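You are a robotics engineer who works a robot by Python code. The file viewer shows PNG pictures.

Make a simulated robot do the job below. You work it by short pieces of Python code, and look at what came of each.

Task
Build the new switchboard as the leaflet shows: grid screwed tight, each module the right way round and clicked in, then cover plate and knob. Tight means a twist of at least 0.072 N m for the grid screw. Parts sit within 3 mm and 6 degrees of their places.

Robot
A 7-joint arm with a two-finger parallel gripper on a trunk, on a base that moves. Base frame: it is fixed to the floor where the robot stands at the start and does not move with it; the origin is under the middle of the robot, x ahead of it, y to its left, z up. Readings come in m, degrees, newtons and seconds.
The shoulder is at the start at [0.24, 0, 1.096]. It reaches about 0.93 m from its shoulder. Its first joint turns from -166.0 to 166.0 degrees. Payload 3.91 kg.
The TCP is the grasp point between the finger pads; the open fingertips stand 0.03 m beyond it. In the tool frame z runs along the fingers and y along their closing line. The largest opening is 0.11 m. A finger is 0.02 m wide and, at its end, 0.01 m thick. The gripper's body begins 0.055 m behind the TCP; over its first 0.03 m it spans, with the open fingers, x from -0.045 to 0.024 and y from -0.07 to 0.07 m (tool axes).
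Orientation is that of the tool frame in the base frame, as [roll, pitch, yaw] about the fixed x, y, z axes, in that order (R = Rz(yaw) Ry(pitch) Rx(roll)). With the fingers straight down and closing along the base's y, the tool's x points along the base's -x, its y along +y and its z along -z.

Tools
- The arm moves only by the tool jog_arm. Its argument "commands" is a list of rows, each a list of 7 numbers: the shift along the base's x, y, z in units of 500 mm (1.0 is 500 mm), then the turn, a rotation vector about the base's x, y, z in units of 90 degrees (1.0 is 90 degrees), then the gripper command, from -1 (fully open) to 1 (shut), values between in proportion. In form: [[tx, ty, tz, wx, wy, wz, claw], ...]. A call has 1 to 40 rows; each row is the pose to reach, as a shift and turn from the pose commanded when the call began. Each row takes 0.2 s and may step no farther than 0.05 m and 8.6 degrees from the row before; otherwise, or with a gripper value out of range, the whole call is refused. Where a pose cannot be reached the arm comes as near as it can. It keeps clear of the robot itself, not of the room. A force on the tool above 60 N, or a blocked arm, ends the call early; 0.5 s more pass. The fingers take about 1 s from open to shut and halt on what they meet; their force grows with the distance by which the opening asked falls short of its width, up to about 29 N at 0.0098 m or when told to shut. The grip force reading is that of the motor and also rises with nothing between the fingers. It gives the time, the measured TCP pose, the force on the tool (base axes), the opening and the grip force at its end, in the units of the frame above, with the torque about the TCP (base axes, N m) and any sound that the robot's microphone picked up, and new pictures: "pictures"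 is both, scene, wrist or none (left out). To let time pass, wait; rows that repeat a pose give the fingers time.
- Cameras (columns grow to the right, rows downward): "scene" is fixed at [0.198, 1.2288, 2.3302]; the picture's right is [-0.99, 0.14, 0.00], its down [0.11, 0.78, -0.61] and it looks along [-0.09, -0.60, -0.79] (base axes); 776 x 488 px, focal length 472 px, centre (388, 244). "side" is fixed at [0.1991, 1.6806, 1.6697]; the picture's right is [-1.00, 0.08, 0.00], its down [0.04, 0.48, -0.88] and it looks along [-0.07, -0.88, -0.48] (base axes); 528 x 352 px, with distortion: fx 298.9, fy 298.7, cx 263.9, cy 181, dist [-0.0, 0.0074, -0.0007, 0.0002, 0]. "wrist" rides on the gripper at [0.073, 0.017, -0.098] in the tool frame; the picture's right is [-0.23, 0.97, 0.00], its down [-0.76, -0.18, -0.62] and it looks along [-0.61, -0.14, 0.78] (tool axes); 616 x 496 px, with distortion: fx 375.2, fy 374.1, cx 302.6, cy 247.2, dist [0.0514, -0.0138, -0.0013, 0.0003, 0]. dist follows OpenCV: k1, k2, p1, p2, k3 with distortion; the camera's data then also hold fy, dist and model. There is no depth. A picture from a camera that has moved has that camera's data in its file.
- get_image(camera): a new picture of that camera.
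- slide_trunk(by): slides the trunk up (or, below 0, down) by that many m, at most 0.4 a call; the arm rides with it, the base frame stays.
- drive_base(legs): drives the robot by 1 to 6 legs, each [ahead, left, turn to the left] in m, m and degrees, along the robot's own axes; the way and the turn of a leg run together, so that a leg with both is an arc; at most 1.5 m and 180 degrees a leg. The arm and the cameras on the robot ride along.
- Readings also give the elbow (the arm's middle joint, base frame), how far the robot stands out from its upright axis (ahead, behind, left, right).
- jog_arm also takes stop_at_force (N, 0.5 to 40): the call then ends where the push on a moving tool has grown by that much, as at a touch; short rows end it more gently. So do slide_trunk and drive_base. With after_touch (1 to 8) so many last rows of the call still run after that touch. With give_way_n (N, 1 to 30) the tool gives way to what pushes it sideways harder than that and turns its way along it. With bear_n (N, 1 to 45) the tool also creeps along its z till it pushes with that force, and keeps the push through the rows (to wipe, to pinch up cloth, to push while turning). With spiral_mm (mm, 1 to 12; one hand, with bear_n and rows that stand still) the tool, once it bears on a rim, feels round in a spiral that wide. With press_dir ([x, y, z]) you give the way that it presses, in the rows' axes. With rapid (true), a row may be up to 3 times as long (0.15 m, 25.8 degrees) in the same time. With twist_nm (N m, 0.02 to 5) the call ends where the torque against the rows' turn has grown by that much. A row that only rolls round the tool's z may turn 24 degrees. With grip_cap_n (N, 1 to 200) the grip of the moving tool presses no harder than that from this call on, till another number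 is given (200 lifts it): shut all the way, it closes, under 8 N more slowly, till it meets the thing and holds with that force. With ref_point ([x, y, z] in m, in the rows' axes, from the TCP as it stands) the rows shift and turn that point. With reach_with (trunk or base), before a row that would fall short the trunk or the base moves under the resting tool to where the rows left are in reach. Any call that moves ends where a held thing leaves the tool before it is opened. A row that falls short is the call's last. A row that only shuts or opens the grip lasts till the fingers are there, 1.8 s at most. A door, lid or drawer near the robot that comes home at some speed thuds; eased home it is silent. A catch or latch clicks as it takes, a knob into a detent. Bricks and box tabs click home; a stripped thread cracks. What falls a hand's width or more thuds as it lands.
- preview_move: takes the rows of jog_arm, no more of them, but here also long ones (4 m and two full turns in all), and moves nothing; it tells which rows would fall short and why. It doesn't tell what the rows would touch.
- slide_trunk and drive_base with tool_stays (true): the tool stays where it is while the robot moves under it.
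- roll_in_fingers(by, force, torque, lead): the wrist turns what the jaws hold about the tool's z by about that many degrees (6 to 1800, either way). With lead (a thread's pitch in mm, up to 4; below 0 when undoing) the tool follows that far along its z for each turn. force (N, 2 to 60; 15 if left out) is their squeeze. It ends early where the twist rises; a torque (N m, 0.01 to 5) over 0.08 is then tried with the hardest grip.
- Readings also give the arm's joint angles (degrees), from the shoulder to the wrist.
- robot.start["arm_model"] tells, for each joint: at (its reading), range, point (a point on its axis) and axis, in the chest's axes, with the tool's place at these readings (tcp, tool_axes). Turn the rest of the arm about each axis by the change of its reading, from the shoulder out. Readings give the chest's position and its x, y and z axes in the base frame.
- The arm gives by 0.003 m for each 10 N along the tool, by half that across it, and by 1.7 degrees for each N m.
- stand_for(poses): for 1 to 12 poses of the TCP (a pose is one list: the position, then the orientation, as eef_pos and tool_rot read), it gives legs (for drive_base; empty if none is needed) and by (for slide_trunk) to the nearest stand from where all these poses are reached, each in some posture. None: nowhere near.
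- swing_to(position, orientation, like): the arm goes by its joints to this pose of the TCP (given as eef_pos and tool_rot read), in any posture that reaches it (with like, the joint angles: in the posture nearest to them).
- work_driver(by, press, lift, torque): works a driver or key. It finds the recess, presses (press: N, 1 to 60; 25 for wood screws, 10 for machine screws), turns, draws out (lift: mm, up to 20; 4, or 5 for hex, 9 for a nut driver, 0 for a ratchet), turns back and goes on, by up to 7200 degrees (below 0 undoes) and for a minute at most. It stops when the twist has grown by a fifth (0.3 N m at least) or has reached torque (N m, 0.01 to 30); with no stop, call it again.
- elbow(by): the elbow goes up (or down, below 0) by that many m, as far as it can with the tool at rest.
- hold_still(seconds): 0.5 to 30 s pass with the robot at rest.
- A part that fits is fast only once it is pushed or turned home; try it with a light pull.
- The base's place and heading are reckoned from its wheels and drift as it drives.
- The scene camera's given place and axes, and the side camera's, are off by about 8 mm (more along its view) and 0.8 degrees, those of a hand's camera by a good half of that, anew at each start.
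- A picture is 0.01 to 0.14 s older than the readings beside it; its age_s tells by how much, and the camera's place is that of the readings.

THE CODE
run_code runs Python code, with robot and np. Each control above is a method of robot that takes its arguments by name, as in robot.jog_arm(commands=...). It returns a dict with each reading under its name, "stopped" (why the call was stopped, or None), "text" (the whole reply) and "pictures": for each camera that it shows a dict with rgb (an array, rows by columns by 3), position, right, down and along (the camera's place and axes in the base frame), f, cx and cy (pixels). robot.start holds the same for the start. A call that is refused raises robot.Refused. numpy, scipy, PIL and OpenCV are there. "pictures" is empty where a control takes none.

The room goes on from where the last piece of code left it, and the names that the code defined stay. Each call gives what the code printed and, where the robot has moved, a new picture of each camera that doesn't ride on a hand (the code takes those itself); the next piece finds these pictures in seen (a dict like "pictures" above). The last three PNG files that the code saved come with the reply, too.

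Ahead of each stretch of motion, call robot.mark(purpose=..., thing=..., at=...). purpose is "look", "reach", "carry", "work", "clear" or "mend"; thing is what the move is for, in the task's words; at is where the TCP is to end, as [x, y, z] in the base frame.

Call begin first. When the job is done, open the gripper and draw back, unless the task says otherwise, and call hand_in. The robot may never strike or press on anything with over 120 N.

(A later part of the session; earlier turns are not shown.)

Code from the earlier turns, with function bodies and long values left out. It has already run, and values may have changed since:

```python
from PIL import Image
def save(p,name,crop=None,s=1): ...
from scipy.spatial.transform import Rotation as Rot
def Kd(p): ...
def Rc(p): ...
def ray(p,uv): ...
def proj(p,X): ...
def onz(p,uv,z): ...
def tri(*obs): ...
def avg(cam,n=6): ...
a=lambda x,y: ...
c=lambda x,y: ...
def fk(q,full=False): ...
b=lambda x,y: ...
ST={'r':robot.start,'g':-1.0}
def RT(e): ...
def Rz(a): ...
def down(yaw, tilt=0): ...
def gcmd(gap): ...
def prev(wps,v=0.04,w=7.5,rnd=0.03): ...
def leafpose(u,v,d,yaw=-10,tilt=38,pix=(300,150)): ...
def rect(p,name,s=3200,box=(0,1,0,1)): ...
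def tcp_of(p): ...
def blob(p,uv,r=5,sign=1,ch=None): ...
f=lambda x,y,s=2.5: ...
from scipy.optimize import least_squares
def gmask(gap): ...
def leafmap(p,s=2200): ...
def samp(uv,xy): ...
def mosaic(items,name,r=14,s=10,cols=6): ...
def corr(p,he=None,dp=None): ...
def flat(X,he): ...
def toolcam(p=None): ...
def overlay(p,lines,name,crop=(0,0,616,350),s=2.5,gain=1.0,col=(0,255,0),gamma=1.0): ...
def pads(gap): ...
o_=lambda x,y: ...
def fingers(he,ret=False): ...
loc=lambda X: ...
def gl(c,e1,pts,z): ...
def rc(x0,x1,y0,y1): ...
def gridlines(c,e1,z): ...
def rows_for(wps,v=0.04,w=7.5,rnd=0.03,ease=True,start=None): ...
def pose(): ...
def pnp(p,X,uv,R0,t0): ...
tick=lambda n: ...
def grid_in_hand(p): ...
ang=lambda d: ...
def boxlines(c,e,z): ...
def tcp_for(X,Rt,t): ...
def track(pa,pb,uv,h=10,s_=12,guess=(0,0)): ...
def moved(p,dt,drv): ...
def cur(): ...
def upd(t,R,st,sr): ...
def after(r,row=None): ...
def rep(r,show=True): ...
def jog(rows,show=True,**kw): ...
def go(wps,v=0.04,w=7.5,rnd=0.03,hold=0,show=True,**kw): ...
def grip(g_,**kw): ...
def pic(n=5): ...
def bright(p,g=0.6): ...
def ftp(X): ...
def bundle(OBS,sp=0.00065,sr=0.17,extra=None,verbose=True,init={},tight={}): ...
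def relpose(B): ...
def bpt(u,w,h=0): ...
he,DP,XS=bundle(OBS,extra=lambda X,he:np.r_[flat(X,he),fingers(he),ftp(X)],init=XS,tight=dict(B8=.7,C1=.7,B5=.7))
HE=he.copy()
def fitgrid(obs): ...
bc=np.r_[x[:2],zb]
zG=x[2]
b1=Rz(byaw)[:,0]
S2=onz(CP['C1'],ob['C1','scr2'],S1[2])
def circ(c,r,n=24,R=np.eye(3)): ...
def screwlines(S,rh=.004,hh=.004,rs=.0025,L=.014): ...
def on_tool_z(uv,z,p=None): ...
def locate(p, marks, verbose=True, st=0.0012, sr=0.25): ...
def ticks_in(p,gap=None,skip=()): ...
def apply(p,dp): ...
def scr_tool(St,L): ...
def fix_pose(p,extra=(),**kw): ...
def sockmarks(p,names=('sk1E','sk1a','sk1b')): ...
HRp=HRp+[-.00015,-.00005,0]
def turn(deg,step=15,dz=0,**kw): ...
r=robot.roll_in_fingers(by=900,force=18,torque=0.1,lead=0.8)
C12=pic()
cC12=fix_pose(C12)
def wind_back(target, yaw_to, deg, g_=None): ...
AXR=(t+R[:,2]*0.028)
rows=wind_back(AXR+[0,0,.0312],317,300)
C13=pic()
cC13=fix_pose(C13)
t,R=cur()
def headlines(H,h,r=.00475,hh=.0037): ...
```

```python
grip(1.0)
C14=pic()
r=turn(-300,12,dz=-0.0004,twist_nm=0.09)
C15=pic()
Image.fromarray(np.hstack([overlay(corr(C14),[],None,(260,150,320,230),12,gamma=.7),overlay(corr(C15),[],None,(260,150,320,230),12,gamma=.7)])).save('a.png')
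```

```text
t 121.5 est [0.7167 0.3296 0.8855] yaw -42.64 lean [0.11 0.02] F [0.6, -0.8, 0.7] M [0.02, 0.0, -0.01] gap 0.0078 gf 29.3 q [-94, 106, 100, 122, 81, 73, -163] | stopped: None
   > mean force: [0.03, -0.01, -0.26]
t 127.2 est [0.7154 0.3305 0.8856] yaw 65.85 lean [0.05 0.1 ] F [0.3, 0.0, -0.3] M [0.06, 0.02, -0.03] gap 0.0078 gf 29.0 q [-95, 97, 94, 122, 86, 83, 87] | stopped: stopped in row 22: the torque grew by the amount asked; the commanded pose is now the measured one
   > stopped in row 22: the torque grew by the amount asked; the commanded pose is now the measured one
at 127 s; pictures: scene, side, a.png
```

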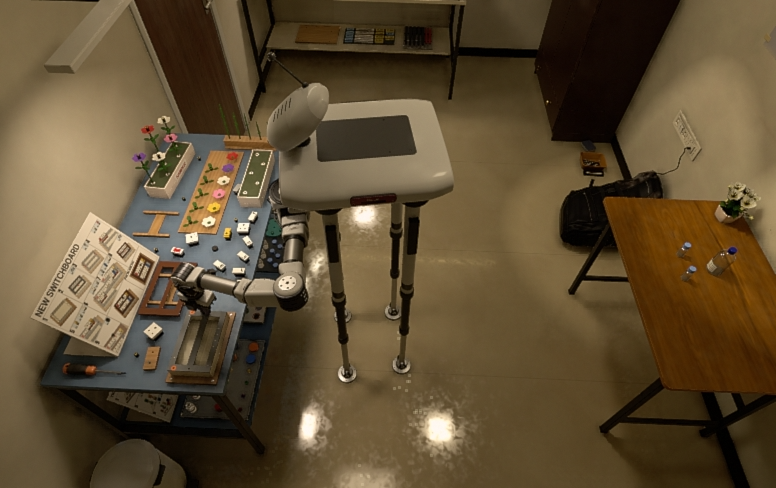

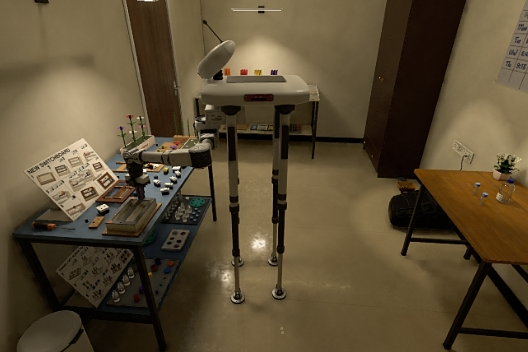

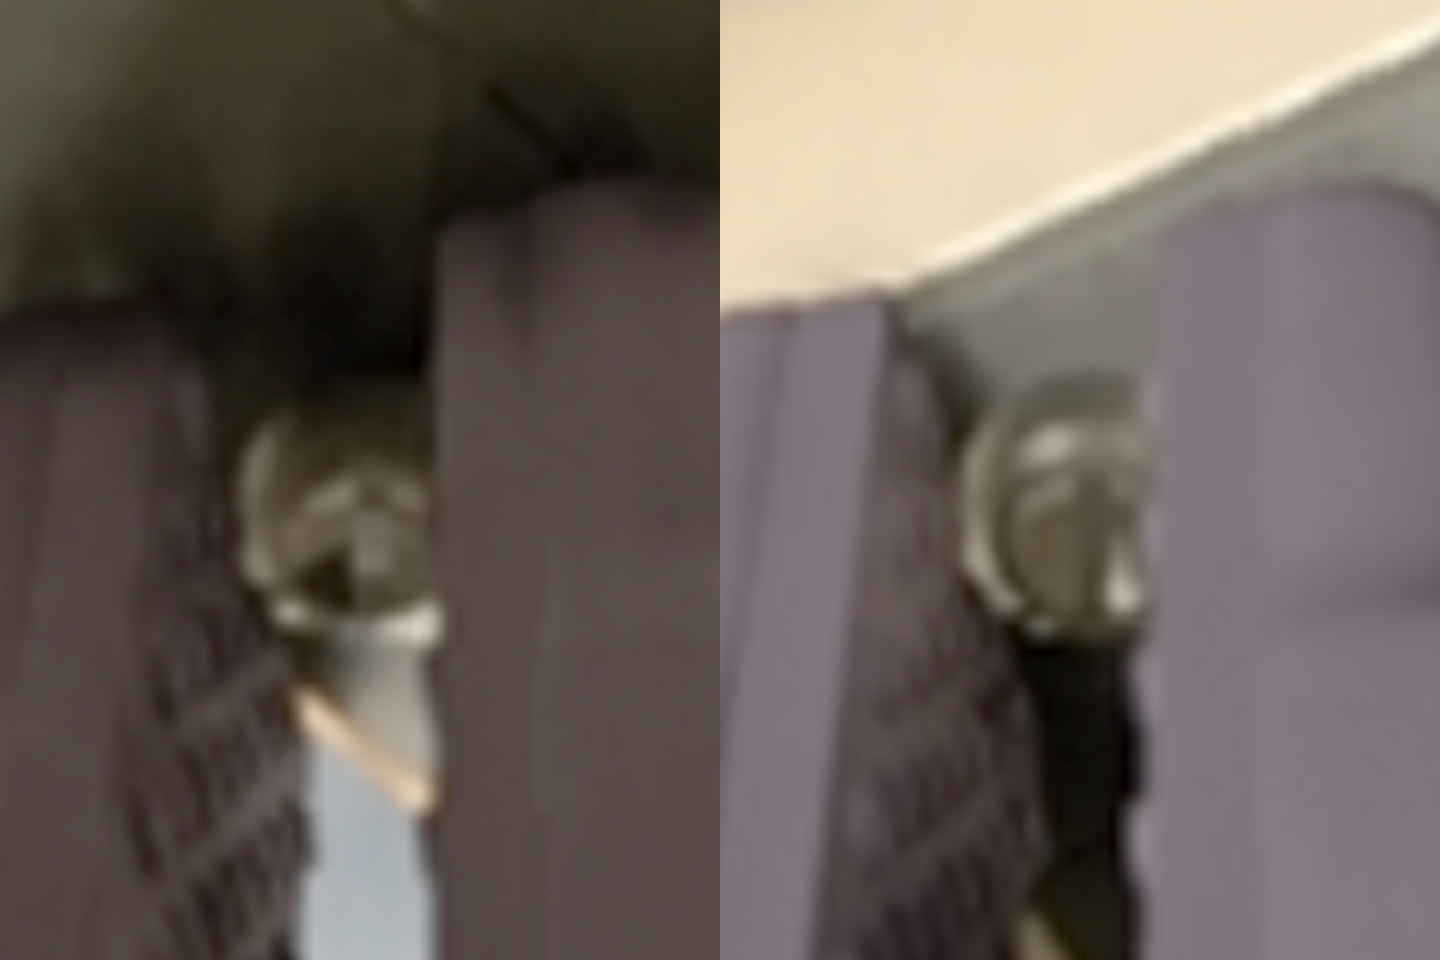

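```python
r=jog([[0,0,0,0,0,-1/90,1],[0,0,0,0,0,-2/90,1]])
Ms=[r['moment']]
for i in range(3):
    r=robot.hold_still(seconds=0.5);Ms.append(r['moment'])
print(np.array(Ms),np.mean(Ms,0));print(r['text'])
```

```text
t 127.9 est [0.716  0.3303 0.8855] yaw 64.26 lean [0.09 0.16] F [0.2, -0.2, 4.1] M [-0.02, 0.02, 0.06] gap 0.0078 gf 29.0 q [-95, 97, 94, 122, 87, 83, 89] | stopped: None
[[-0.02  0.02  0.06]
 [-0.02  0.02  0.02]
 [-0.04  0.01  0.03]
 [ 0.01  0.05  0.02]] [-0.0175  0.025   0.0325]
time_s: 129.4
eef_pos: [0.7156, 0.3303, 0.8847]
tool_rot: [180.0, 0.2, -115.9]
force: [0.4, 0.7, 3.2]
mean force: [0.37, -0.3, 2.65]
moment: [0.01, 0.05, 0.02]
finger_gap: 0.0078
gripper_force: 28.9
joint angles: [-95.0, 96.7, 94.0, 122.1, 86.6, 83.0, 89.0]
elbow: [0.3835, 0.4606, 1.1316]
trunk travel left (down, up): [-0.607, 0.075]
robot x, y, heading: [0.1367, 0.1036, -0.2]
stands out: [0.64, 0.34, 0.427, 0.34]
chest position: [0.2749, 0.1004, 1.093]
chest axes: [[1.0, -0.003, 0.0002], [0.003, 1.0, 0.0001], [-0.0002, -0.0001, 1.0]]
at 129 s; pictures: scene, side
```

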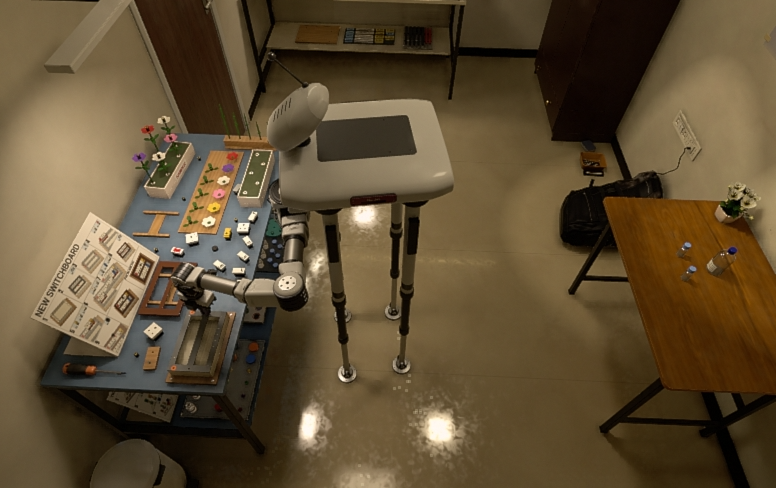

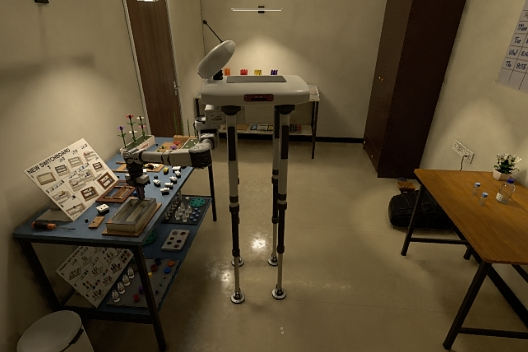

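```python
C16=pic()
r=jog([[0,0,0,0,0,0,gcmd(0.016)]]*2)
C17=pic()
a16=ticks_in(C16);a17=ticks_in(C17);print(len(a16),len(a17))
d16=locate(C16,a16);d17=locate(C17,a17);print((tcp_of(C16)[0]+d16[3:]-HRp)*1e3,(tcp_of(C17)[0]+d17[3:]-HRp)*1e3)
for uv in [f(960,250),f(1100,200)]: pass
Image.fromarray(np.hstack([overlay(corr(C16),[],None,(250,150,330,230),10,gamma=.8),overlay(corr(C17),[],None,(250,150,330,230),10,gamma=.8)])).save('a.png')
overlay(corr(C17,HE,d17),gridlines(bc,b1,zG),'b.png')
```

```text
t 130.1 est [0.716  0.3303 0.8855] yaw 64.26 lean [0.09 0.16] F [0.4, 0.2, 2.0] M [-0.03, 0.05, -0.03] gap 0.0159 gf 0.1 q [-95, 97, 94, 122, 87, 83, 89] | stopped: None
   > mean force: [-0.2, -0.09, 2.68]
4 4
locate: drot [ 0.01 -0.05  0.04] dpos [-0.55 -0.01 -0.15] res [0.1 0.3 1.1 0. ]
locate: drot [ 0.   -0.06 -0.02] dpos [-0.48  0.01 -0.32] res [0.1 0.5 0.6 0. ]
[-0.0095 -0.1303 30.5528] [ 0.0636 -0.1066 30.3741]
at 130 s; pictures: scene, side, a.png, b.png
```

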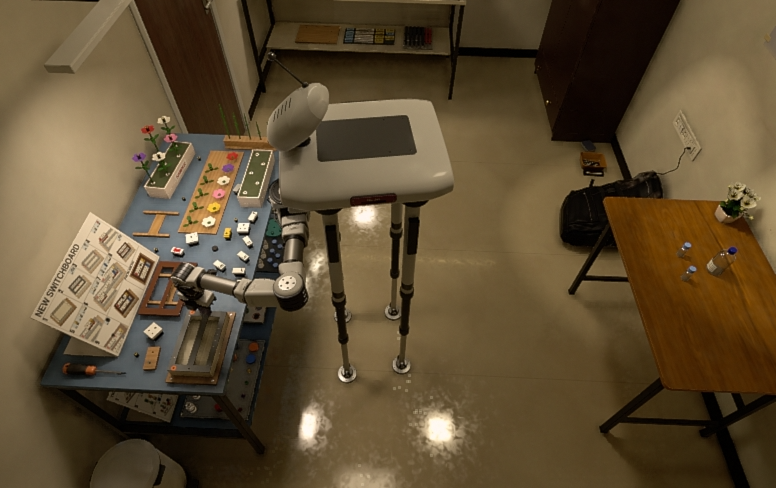

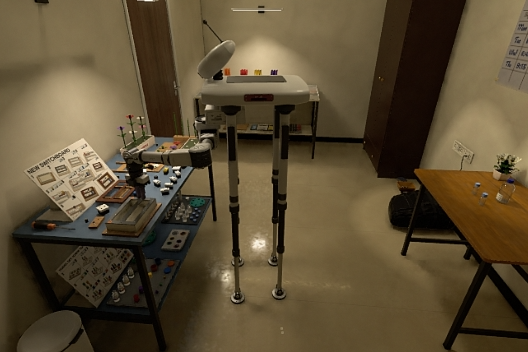

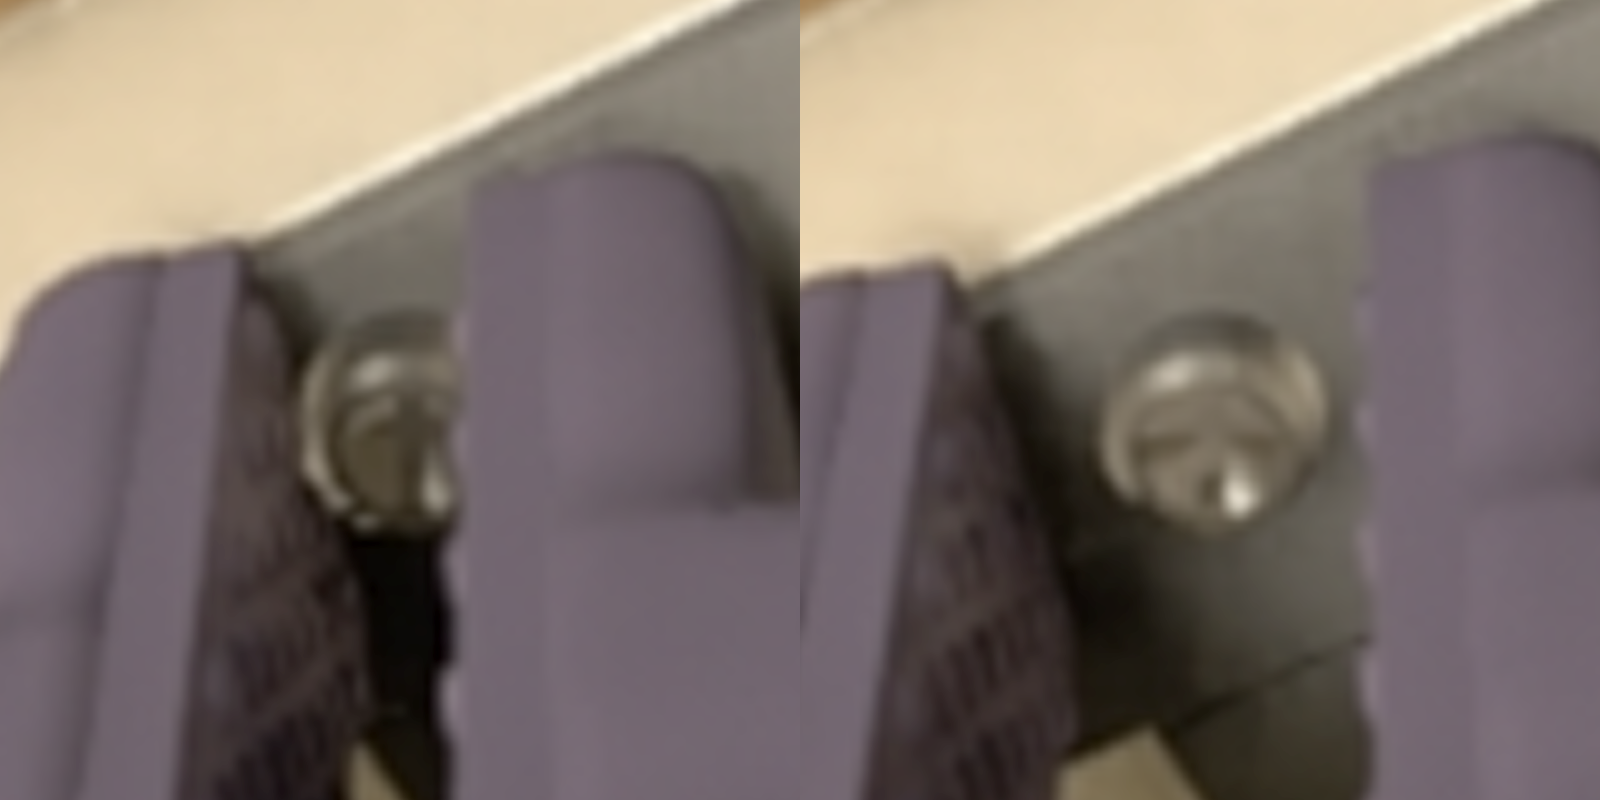

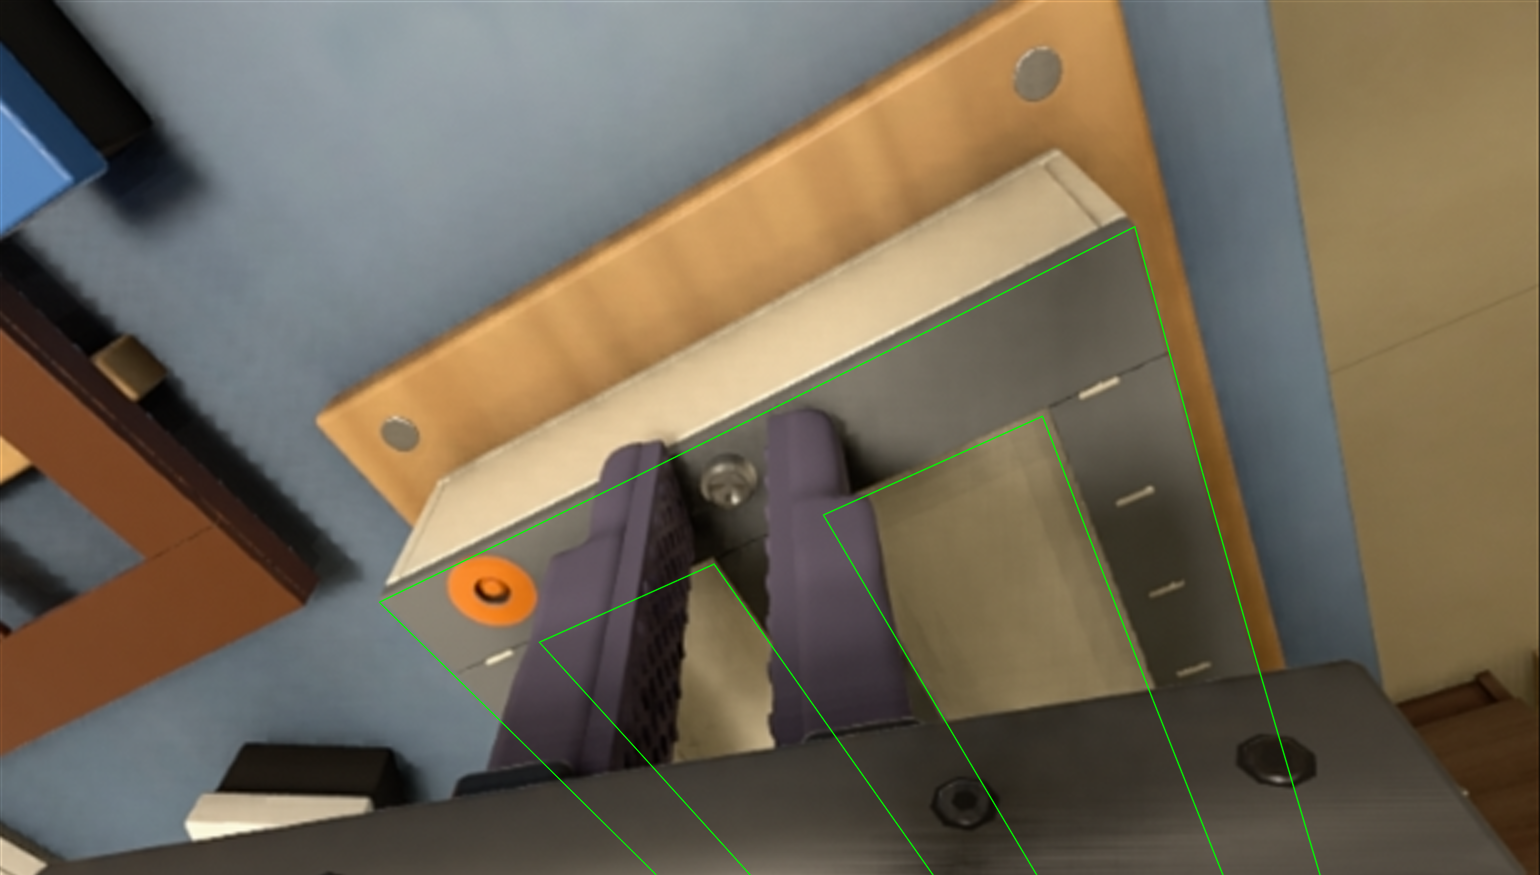

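```python
r=jog([[0,0,.0013/.5,0,0,0,ST['g']],[0,0,.0025/.5,0,0,0,ST['g']]])
C18=pic()
def relz(A,B,pts):
    # hand shift from picture A to picture B, by tracked points of known place
    X=np.array(pts);ua=proj(corr(A),X);ub=np.array([track(A,B,u,9) for u in ua])
    s=least_squares(lambda x:np.r_[(proj(corr(A,HE,x),X)-ub).ravel()/.1,x[:3]/.003,x[3:]/.003],np.zeros(6),x_scale=1e-3)
    print('rot',np.degrees(s.x[:3]).round(2),'shift mm',(s.x[3:]*1e3).round(2),'res',np.abs(s.fun[:-6]).max()*.1);return s.x
PTS=[XS['bs1'],XS['bs2'],bpt(-103.8,-50),bpt(-90.5,59.4),bpt(-67.9,59.4),bpt(-45.3,59.4),bpt(-90.5,-59.4),bpt(-112,70),XS['covc']]
relz(C16,C17,PTS);relz(C17,C18,PTS)
```

```text
t 130.8 est [0.7166 0.3305 0.8882] yaw 64.19 lean [0.09 0.16] F [-1.0, -0.6, 0.5] M [0.0, -0.02, 0.04] gap 0.016 gf 0.0 q [-95, 97, 94, 122, 86, 83, 89] | stopped: None
rot [-0.01  0.01  0.  ] shift mm [ 0.05 -0.05 -0.06] res 0.1461617199064449
rot [ 0.05 -0.12 -0.05] shift mm [ 0.6  -0.24  2.32] res 0.22663951216395617
at 131 s; pictures: scene, side
```

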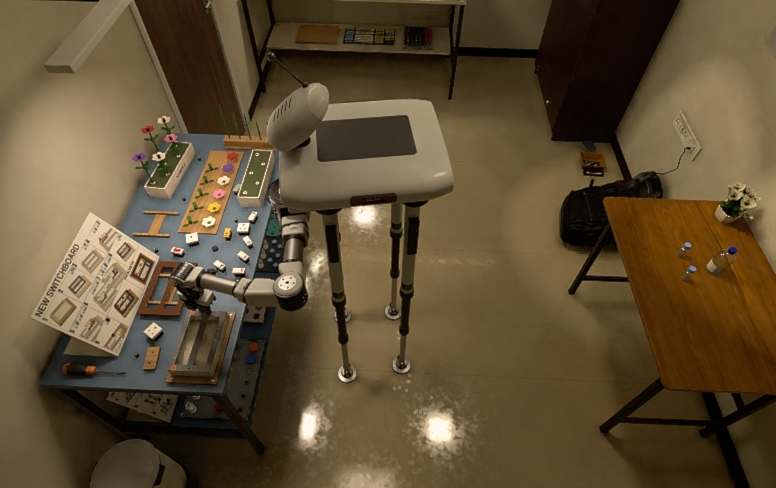

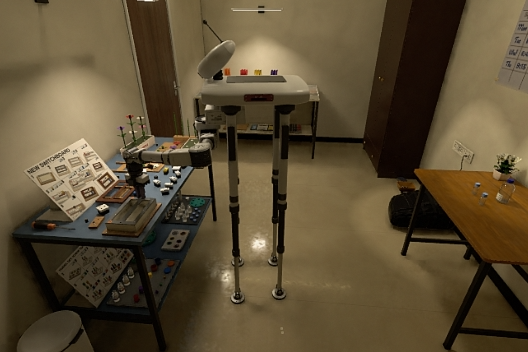

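```python
r=jog([[-.0005/.5,.0002/.5,-.0013/.5,0,0,0,ST['g']]])
C19=pic();relz(C17,C19,PTS)
grip(1.0)
C20=pic();relz(C17,C20,PTS)
r=turn(-72,4,twist_nm=0.10)
C21=pic()
Image.fromarray(np.hstack([overlay(corr(C20),[],None,(260,160,320,220),12,gamma=.8),overlay(corr(C21),[],None,(260,160,320,220),12,gamma=.8)])).save('a.png')
```

```text
t 131.3 est [0.716  0.3308 0.8871] yaw 64.16 lean [0.11 0.14] F [0.4, 0.3, -0.2] M [-0.04, 0.02, -0.03] gap 0.016 gf 0.1 q [-95, 97, 94, 122, 86, 83, 89] | stopped: None
rot [ 0.15 -0.14  0.  ] shift mm [-0.13 -0.18  1.46] res 0.25213344584767583
t 132.3 est [0.716  0.3308 0.8871] yaw 64.16 lean [0.11 0.14] F [-0.4, 0.2, 0.8] M [0.01, 0.01, -0.02] gap 0.0073 gf 29.4 q [-95, 97, 94, 122, 86, 83, 89] | stopped: None
   > mean force: [-0.17, -0.13, -0.01]
rot [ 0.14 -0.11 -0.01] shift mm [-0.15 -0.23  1.56] res 0.3755987356185244
t 137.3 est [0.7156 0.3318 0.8878] yaw 12.11 lean [ 0.33 -0.29] F [-0.2, -1.0, 0.5] M [-0.03, -0.01, -0.02] gap 0.0074 gf 28.7 q [-95, 96, 93, 122, 87, 84, 141] | stopped: stopped in row 14: the torque grew by the amount asked; the commanded pose is now the measured one
   > stopped in row 14: the torque grew by the amount asked; the commanded pose is now the measured one
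at 137 s; pictures: scene, side, a.png
```

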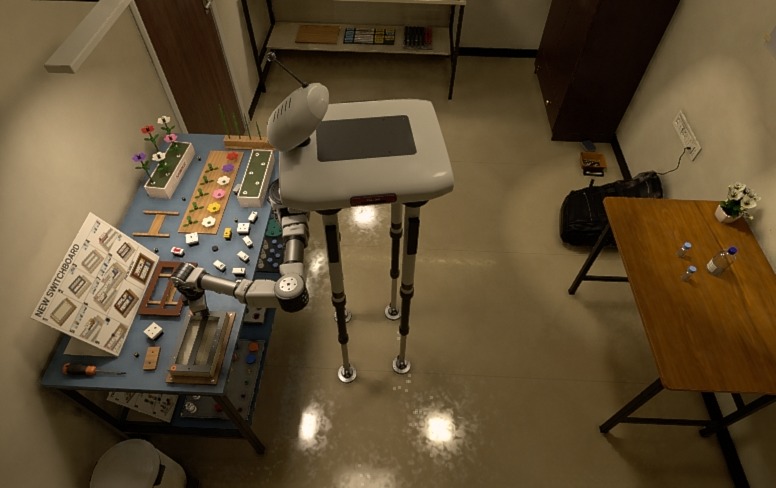

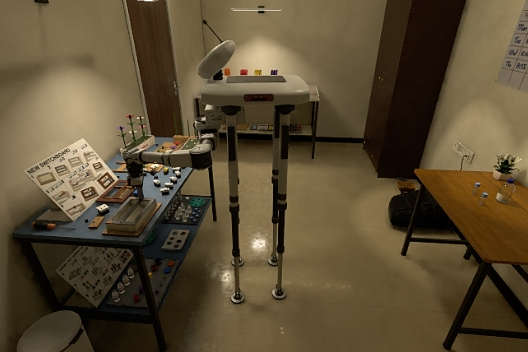

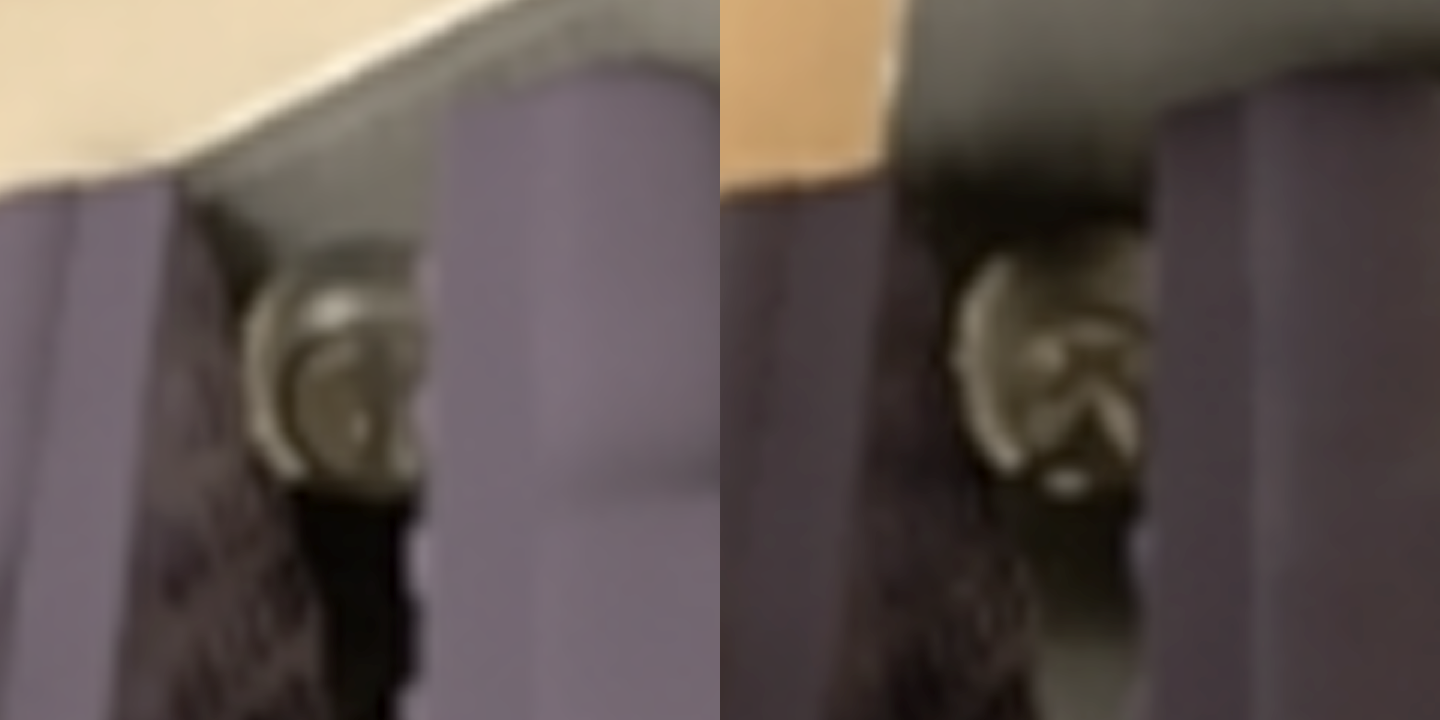

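```python
r=turn(-20,2,twist_nm=0.11)
C22=pic()
Image.fromarray(np.hstack([overlay(corr(C21),[],None,(260,160,320,220),12,gamma=.8),overlay(corr(C22),[],None,(260,160,320,220),12,gamma=.8)])).save('a.png')
```

```text
t 138.5 est [0.716  0.3313 0.8874] yaw 8.26 lean [ 0.39 -0.52] F [-0.1, -0.8, 0.2] M [0.01, -0.01, -0.04] gap 0.0074 gf 28.9 q [-95, 96, 93, 122, 86, 84, 145] | stopped: stopped in row 3: the torque grew by the amount asked; the commanded pose is now the measured one
   > stopped in row 3: the torque grew by the amount asked; the commanded pose is now the measured one
at 138 s; pictures: scene, side, a.png
```

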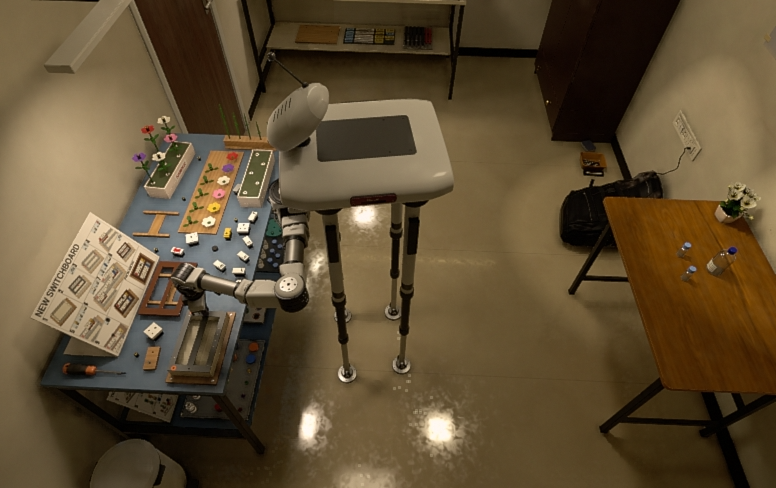

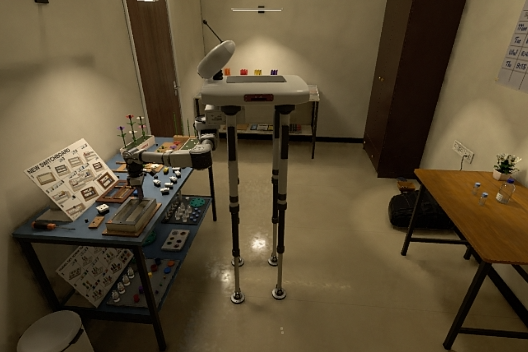

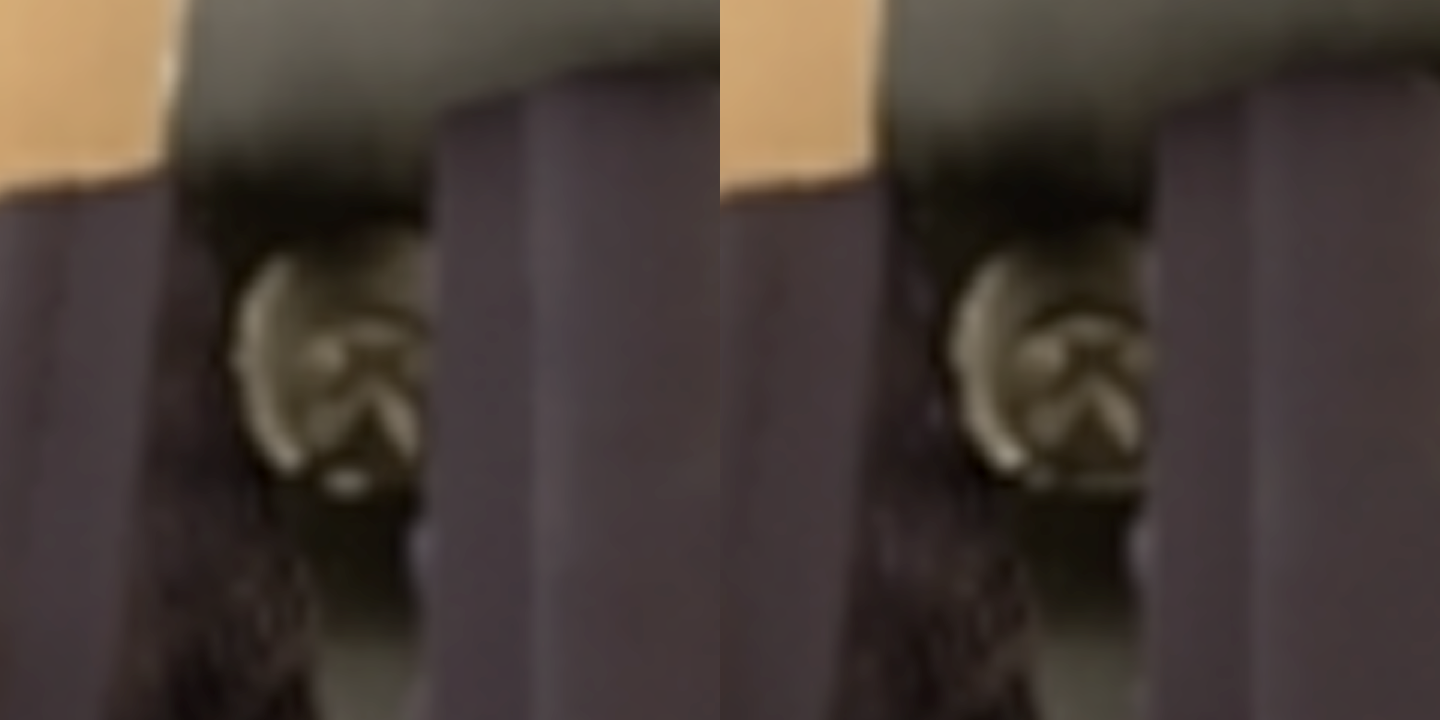

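```python
robot.mark(purpose='clear',thing='grid screw',at=[0.716,0.331,0.92])
jog([[0,0,0,0,0,0,gcmd(0.026)]])
t,R=cur()
robot.mark(purpose='reach',thing='second grid screw',at=(S2+[0,0,0.0263]).tolist())
go([(t+[0,0,0.03],None),([0.76,0.37,0.935],down(35))],v=0.03,rnd=0.012)
E1=pic()
go([([0.87,0.46,0.92],down(72)),(S2+[0,0,0.036],down(80))],v=0.03,rnd=0.02)
E2=pic()
overlay(corr(E1),gridlines(bc,b1,zG),'a.png')
def screwlines(S,rh=.0045,hh=.004,rs=.003,L=.014): return [circ(S,rh),circ(S-[0,0,hh],rh),circ(S-[0,0,L],rs)]
Image.fromarray(np.hstack([overlay(corr(E2),[],None,(250,130,330,230),9),overlay(corr(E2),screwlines(S2),None,(250,130,330,230),9)])).save('b.png')
```

```text
t 139.2 est [0.716  0.3313 0.8874] yaw 8.26 lean [ 0.39 -0.52] F [-0.1, 0.0, -0.8] M [-0.03, -0.05, 0.0] gap 0.0256 gf 0.1 q [-95, 96, 93, 122, 86, 84, 145] | stopped: None
   > mean force: [-0.03, -0.71, 0.22]
t 140.8 est [0.7586 0.3687 0.9344] yaw 35.45 lean [-0.04 -0.02] F [0.1, 0.3, -0.5] M [-0.01, 0.02, 0.01] gap 0.0256 gf 0.1 q [-91, 100, 90, 110, 81, 87, 125] | stopped: None
t 143.2 est [0.8999 0.4793 0.8621] yaw 79.76 lean [-0.27  0.14] F [-0.4, -0.3, -0.2] M [0.02, 0.01, -0.02] gap 0.0256 gf 0.1 q [-67, 93, 99, 64, 84, 84, 104] | stopped: None
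at 143 s; pictures: scene, side, a.png, b.png
```

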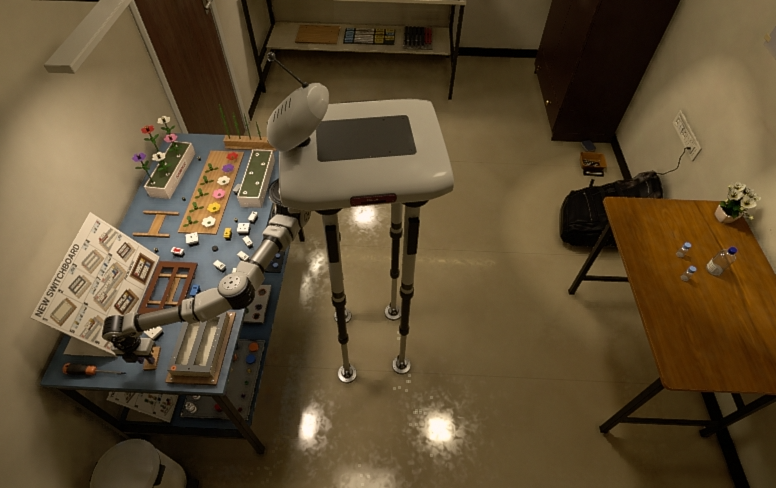

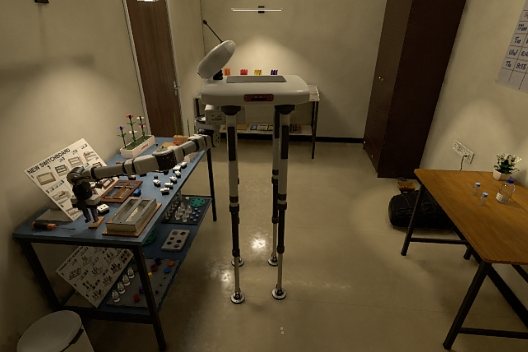

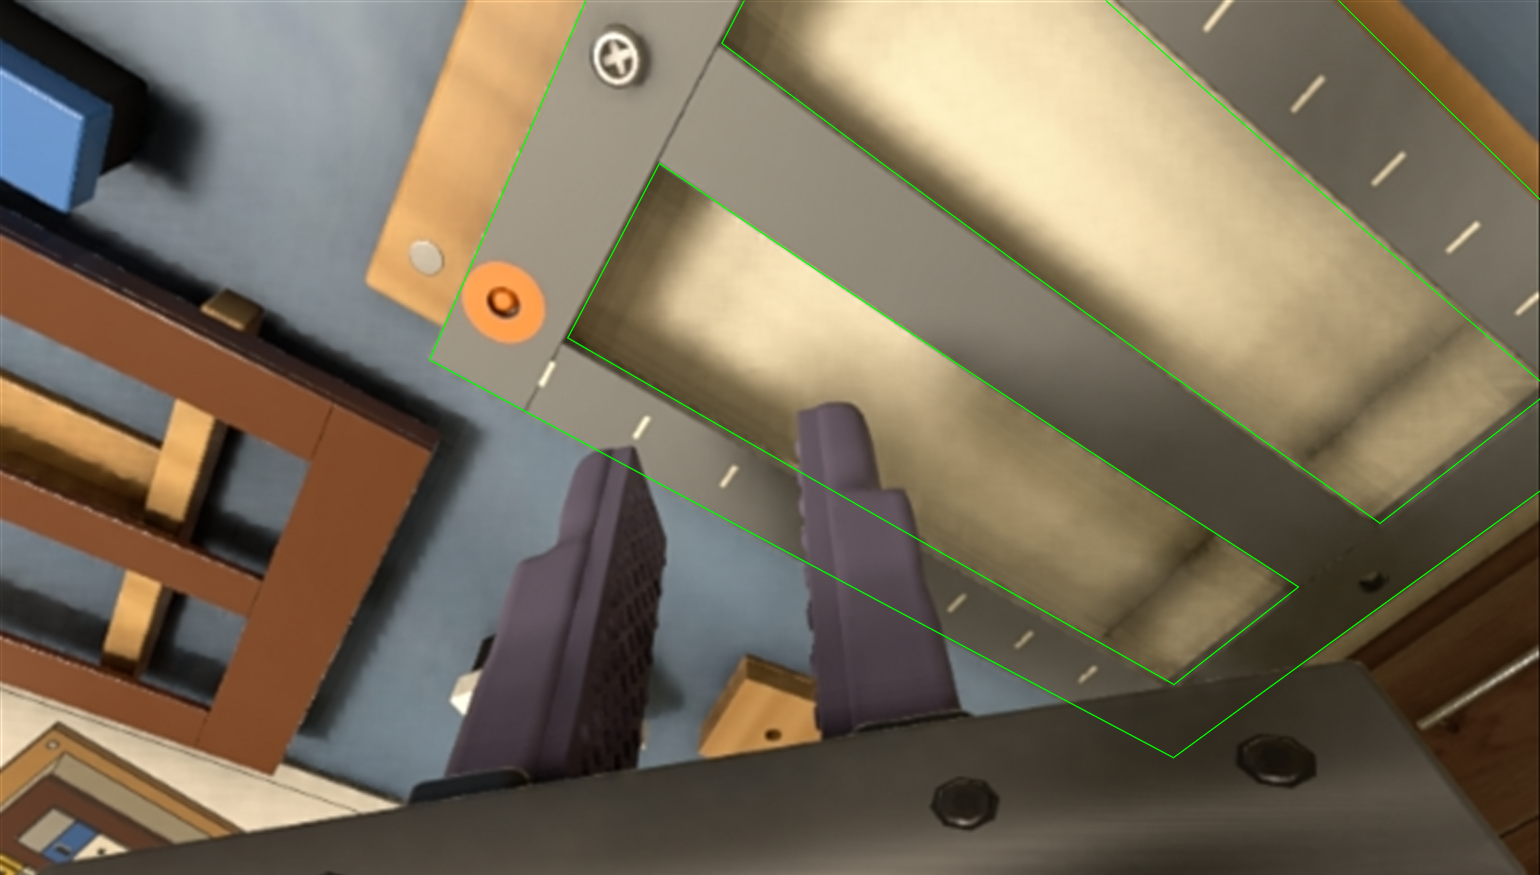

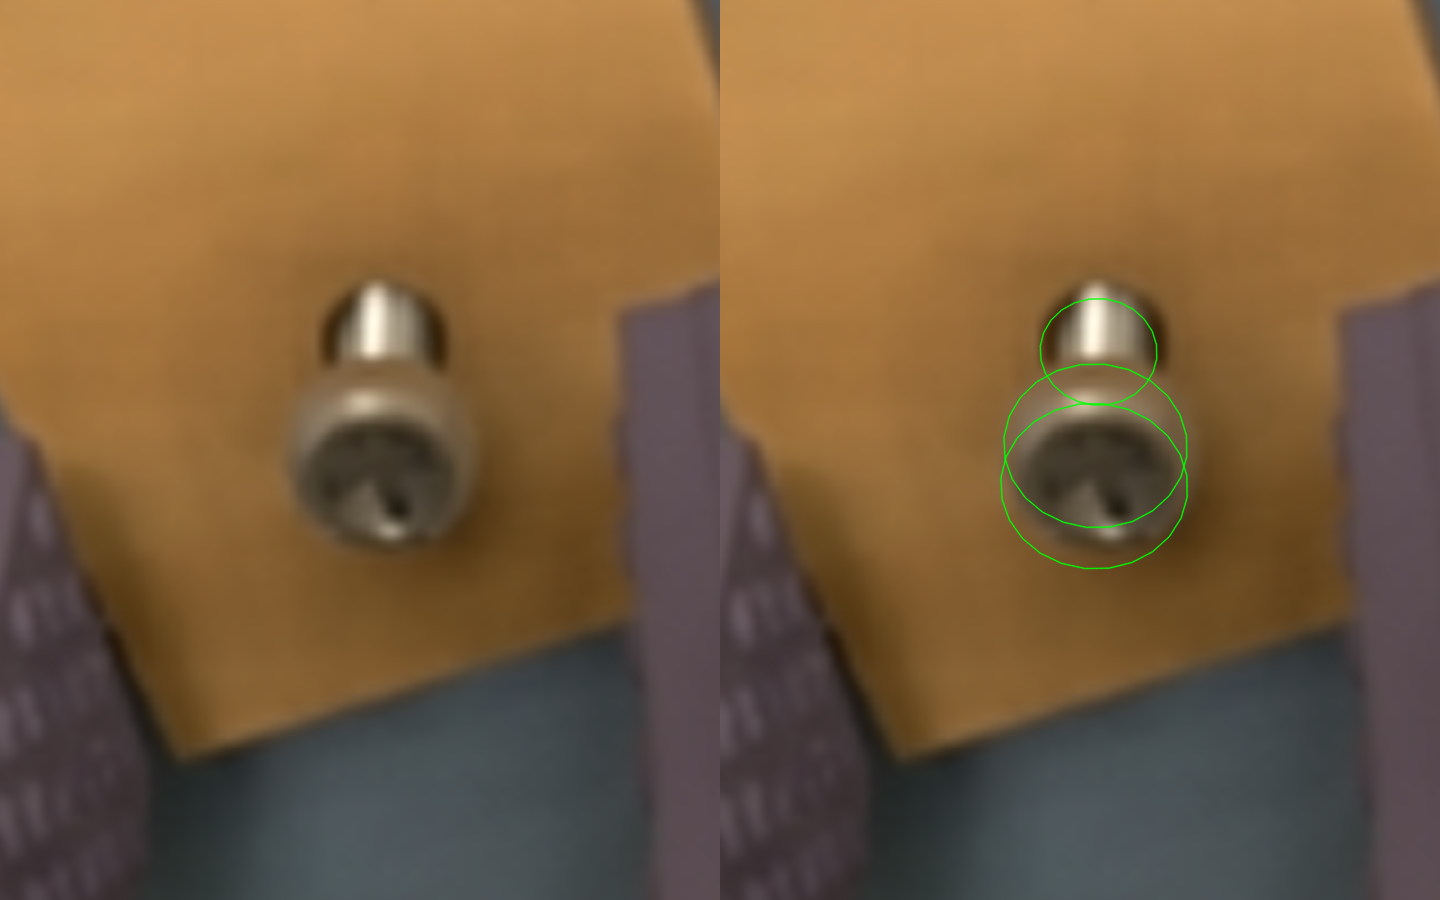

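```python
S2e=onz(corr(E2),(250+384/9,130+477/9),S2[2]);print(S2e-S2)
go([(S2e+[0,0,0.0265],down(80))],v=0.006,rnd=0.003)
E3=pic();t,R=cur()
Image.fromarray(np.hstack([overlay(corr(E3),[],None,(250,150,330,230),9),overlay(toolcam(E3),[circ([0,0,.0265],.0045),circ([0,0,.0305],.0045)],None,(250,150,330,230),9)])).save('b.png')
```

```text
[-0.0007 -0.0003  0.    ]
t 144.0 est [0.8997 0.4778 0.8533] yaw 79.84 lean [0.17 0.09] F [0.3, 0.0, 0.5] M [-0.02, -0.02, 0.0] gap 0.0256 gf 0.0 q [-68, 92, 99, 64, 84, 82, 104] | stopped: None
at 144 s; pictures: scene, side, b.png
```

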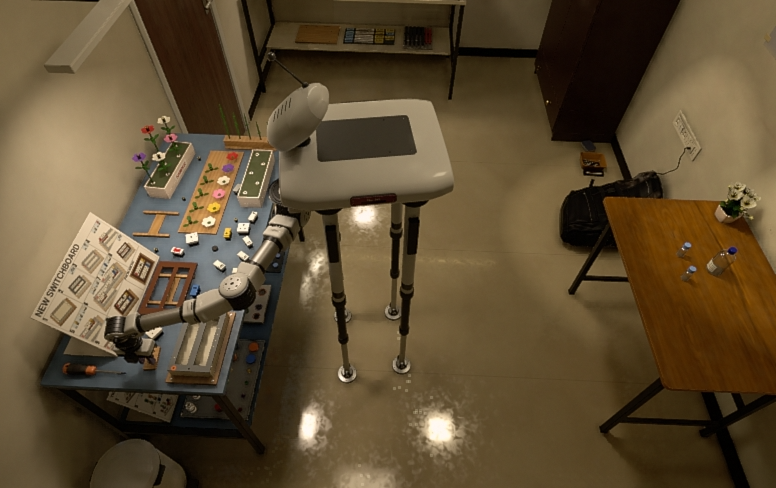

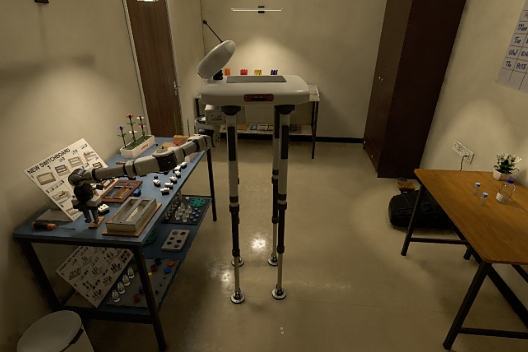

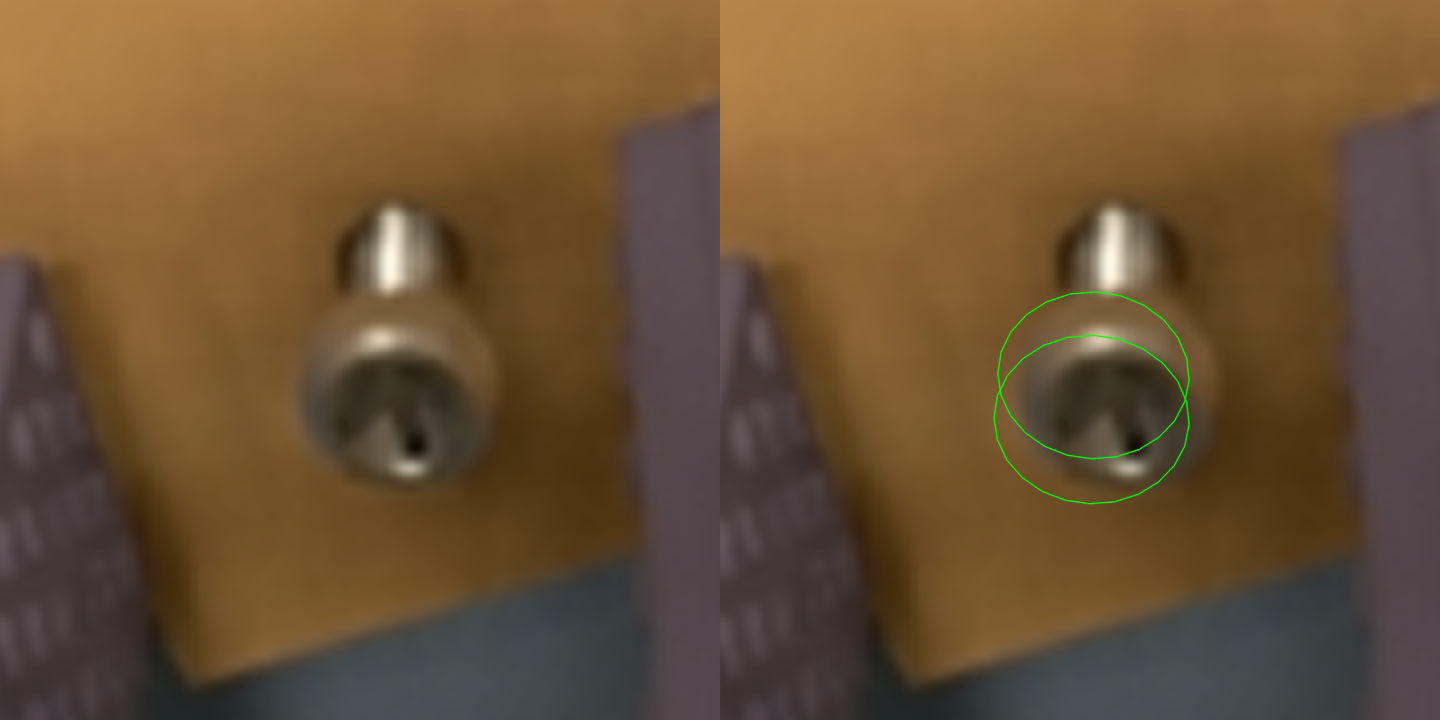

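```python
d=on_tool_z((250+397/9,150+412/9),.0265);print(d*1e3);sh=R@[d[0],d[1]+.0002,0]
jog([[*(sh/.5),0,0,0,ST['g']],[*(sh/.5),0,0,0,1]])
E4=pic();t,R=cur()
HLp=bpt(103.8,0)
robot.mark(purpose='carry',thing='second grid screw',at=(HLp+[0,0,0.033]).tolist())
go([(t+[0,0,0.022],None),(t+[0,0,0.06],None),([0.84,0.51,0.925],down(100)),(HLp+[0,0,0.062],down(150))],v=0.03,rnd=0.012)
E5=pic();cE5=fix_pose(E5)
Image.fromarray(np.hstack([overlay(corr(E4),[],None,(260,130,320,210),10,gamma=.7),overlay(cE5,[],None,(260,130,320,210),10,gamma=.7),overlay(cE5,[circ(HLp,.0033)],None,(260,130,320,210),10,gamma=.7)])).save('a.png')
overlay(cE5,gridlines(bc,b1,zG),'b.png')
```

```text
[ 0.1784  1.2709 26.5   ]
t 144.9 est [0.8985 0.4778 0.8539] yaw 79.84 lean [0.21 0.12] F [0.0, -0.4, 0.0] M [0.01, -0.03, -0.01] gap 0.0079 gf 28.8 q [-68, 92, 99, 65, 84, 82, 104] | stopped: None
t 147.9 est [0.7517 0.5358 0.9169] yaw 149.92 lean [ 0.32 -0.18] F [-0.3, 0.2, -0.4] M [0.0, 0.01, -0.02] gap 0.0079 gf 29.1 q [-92, 101, 98, 86, 78, 83, 38] | stopped: None
Traceback (most recent call last):
  File "code54", line 8, in <module>
    E5=pic();cE5=fix_pose(E5)
                 ~~~~~~~~^^^^
  File "code37", line 6, in fix_pose
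    mk=ticks_in(p,**kw)+list(extra);dp=locate(p,mk);return apply(p,dp)
       ~~~~~~~~^^^^^^^^
  File "code36", line 24, in ticks_in
    v=blob(p,u,r)
  File "code9", line 17, in blob
    w=g[ys,xs]*sign;m=(xs-u)**2+(ys-v)**2<=r*r
      ~^^^^^^^
IndexError: index 616 is out of bounds for axis 1 with size 616
at 148 s; pictures: scene, side
```

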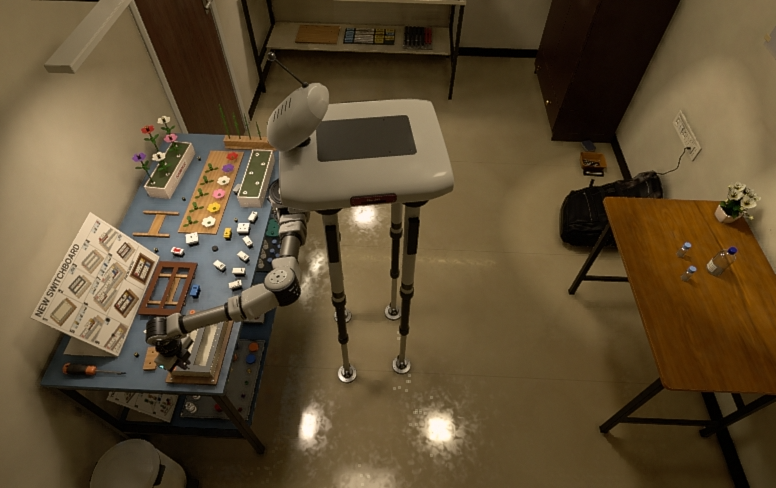

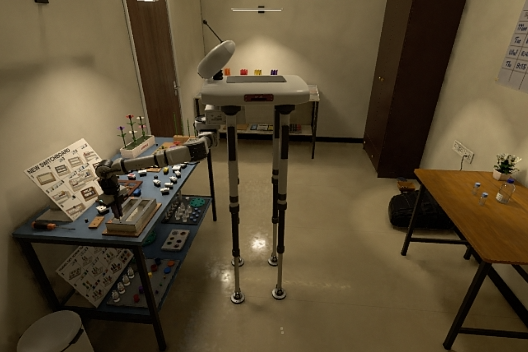

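```python
def blob(p,uv,r=5,sign=1,ch=None):
    im=p['rgb'].astype(float);g=im.mean(2) if ch is None else im@np.array(ch,float)
    u,v=uv
    for it in range(3):
        if not np.isfinite(u+v): break
        x0,y0=int(round(u)),int(round(v));ys,xs=np.mgrid[max(y0-r,0):min(y0+r+1,496),max(x0-r,0):min(x0+r+1,616)]
        w=g[ys,xs]*sign;m=(xs-u)**2+(ys-v)**2<=r*r
        bg=np.median(w[m&((xs-u)**2+(ys-v)**2>=(r-1.5)**2)]);w=np.clip(w-bg-0.25*(w[m].max()-bg),0,None)*m
        u,v=(w*xs).sum()/(w.sum()+1e-9),(w*ys).sum()/(w.sum()+1e-9)
        if w.sum()==0: return np.array([np.nan,np.nan])
    return np.array([u,v])
cE5=fix_pose(E5)
Image.fromarray(np.hstack([overlay(corr(E4),[],None,(260,130,320,210),10,gamma=.7),overlay(cE5,[],None,(260,130,320,210),10,gamma=.7),overlay(cE5,[circ(HLp,.0033)],None,(260,130,320,210),10,gamma=.7)])).save('a.png')
overlay(cE5,gridlines(bc,b1,zG),'b.png')
```

```text
locate: drot [ 0.02 -0.04  0.06] dpos [-0.64  1.21 -0.13] res [0.2 0.1 0.1 0.2 0.1 0.2]
at 148 s; pictures: a.png, b.png
```

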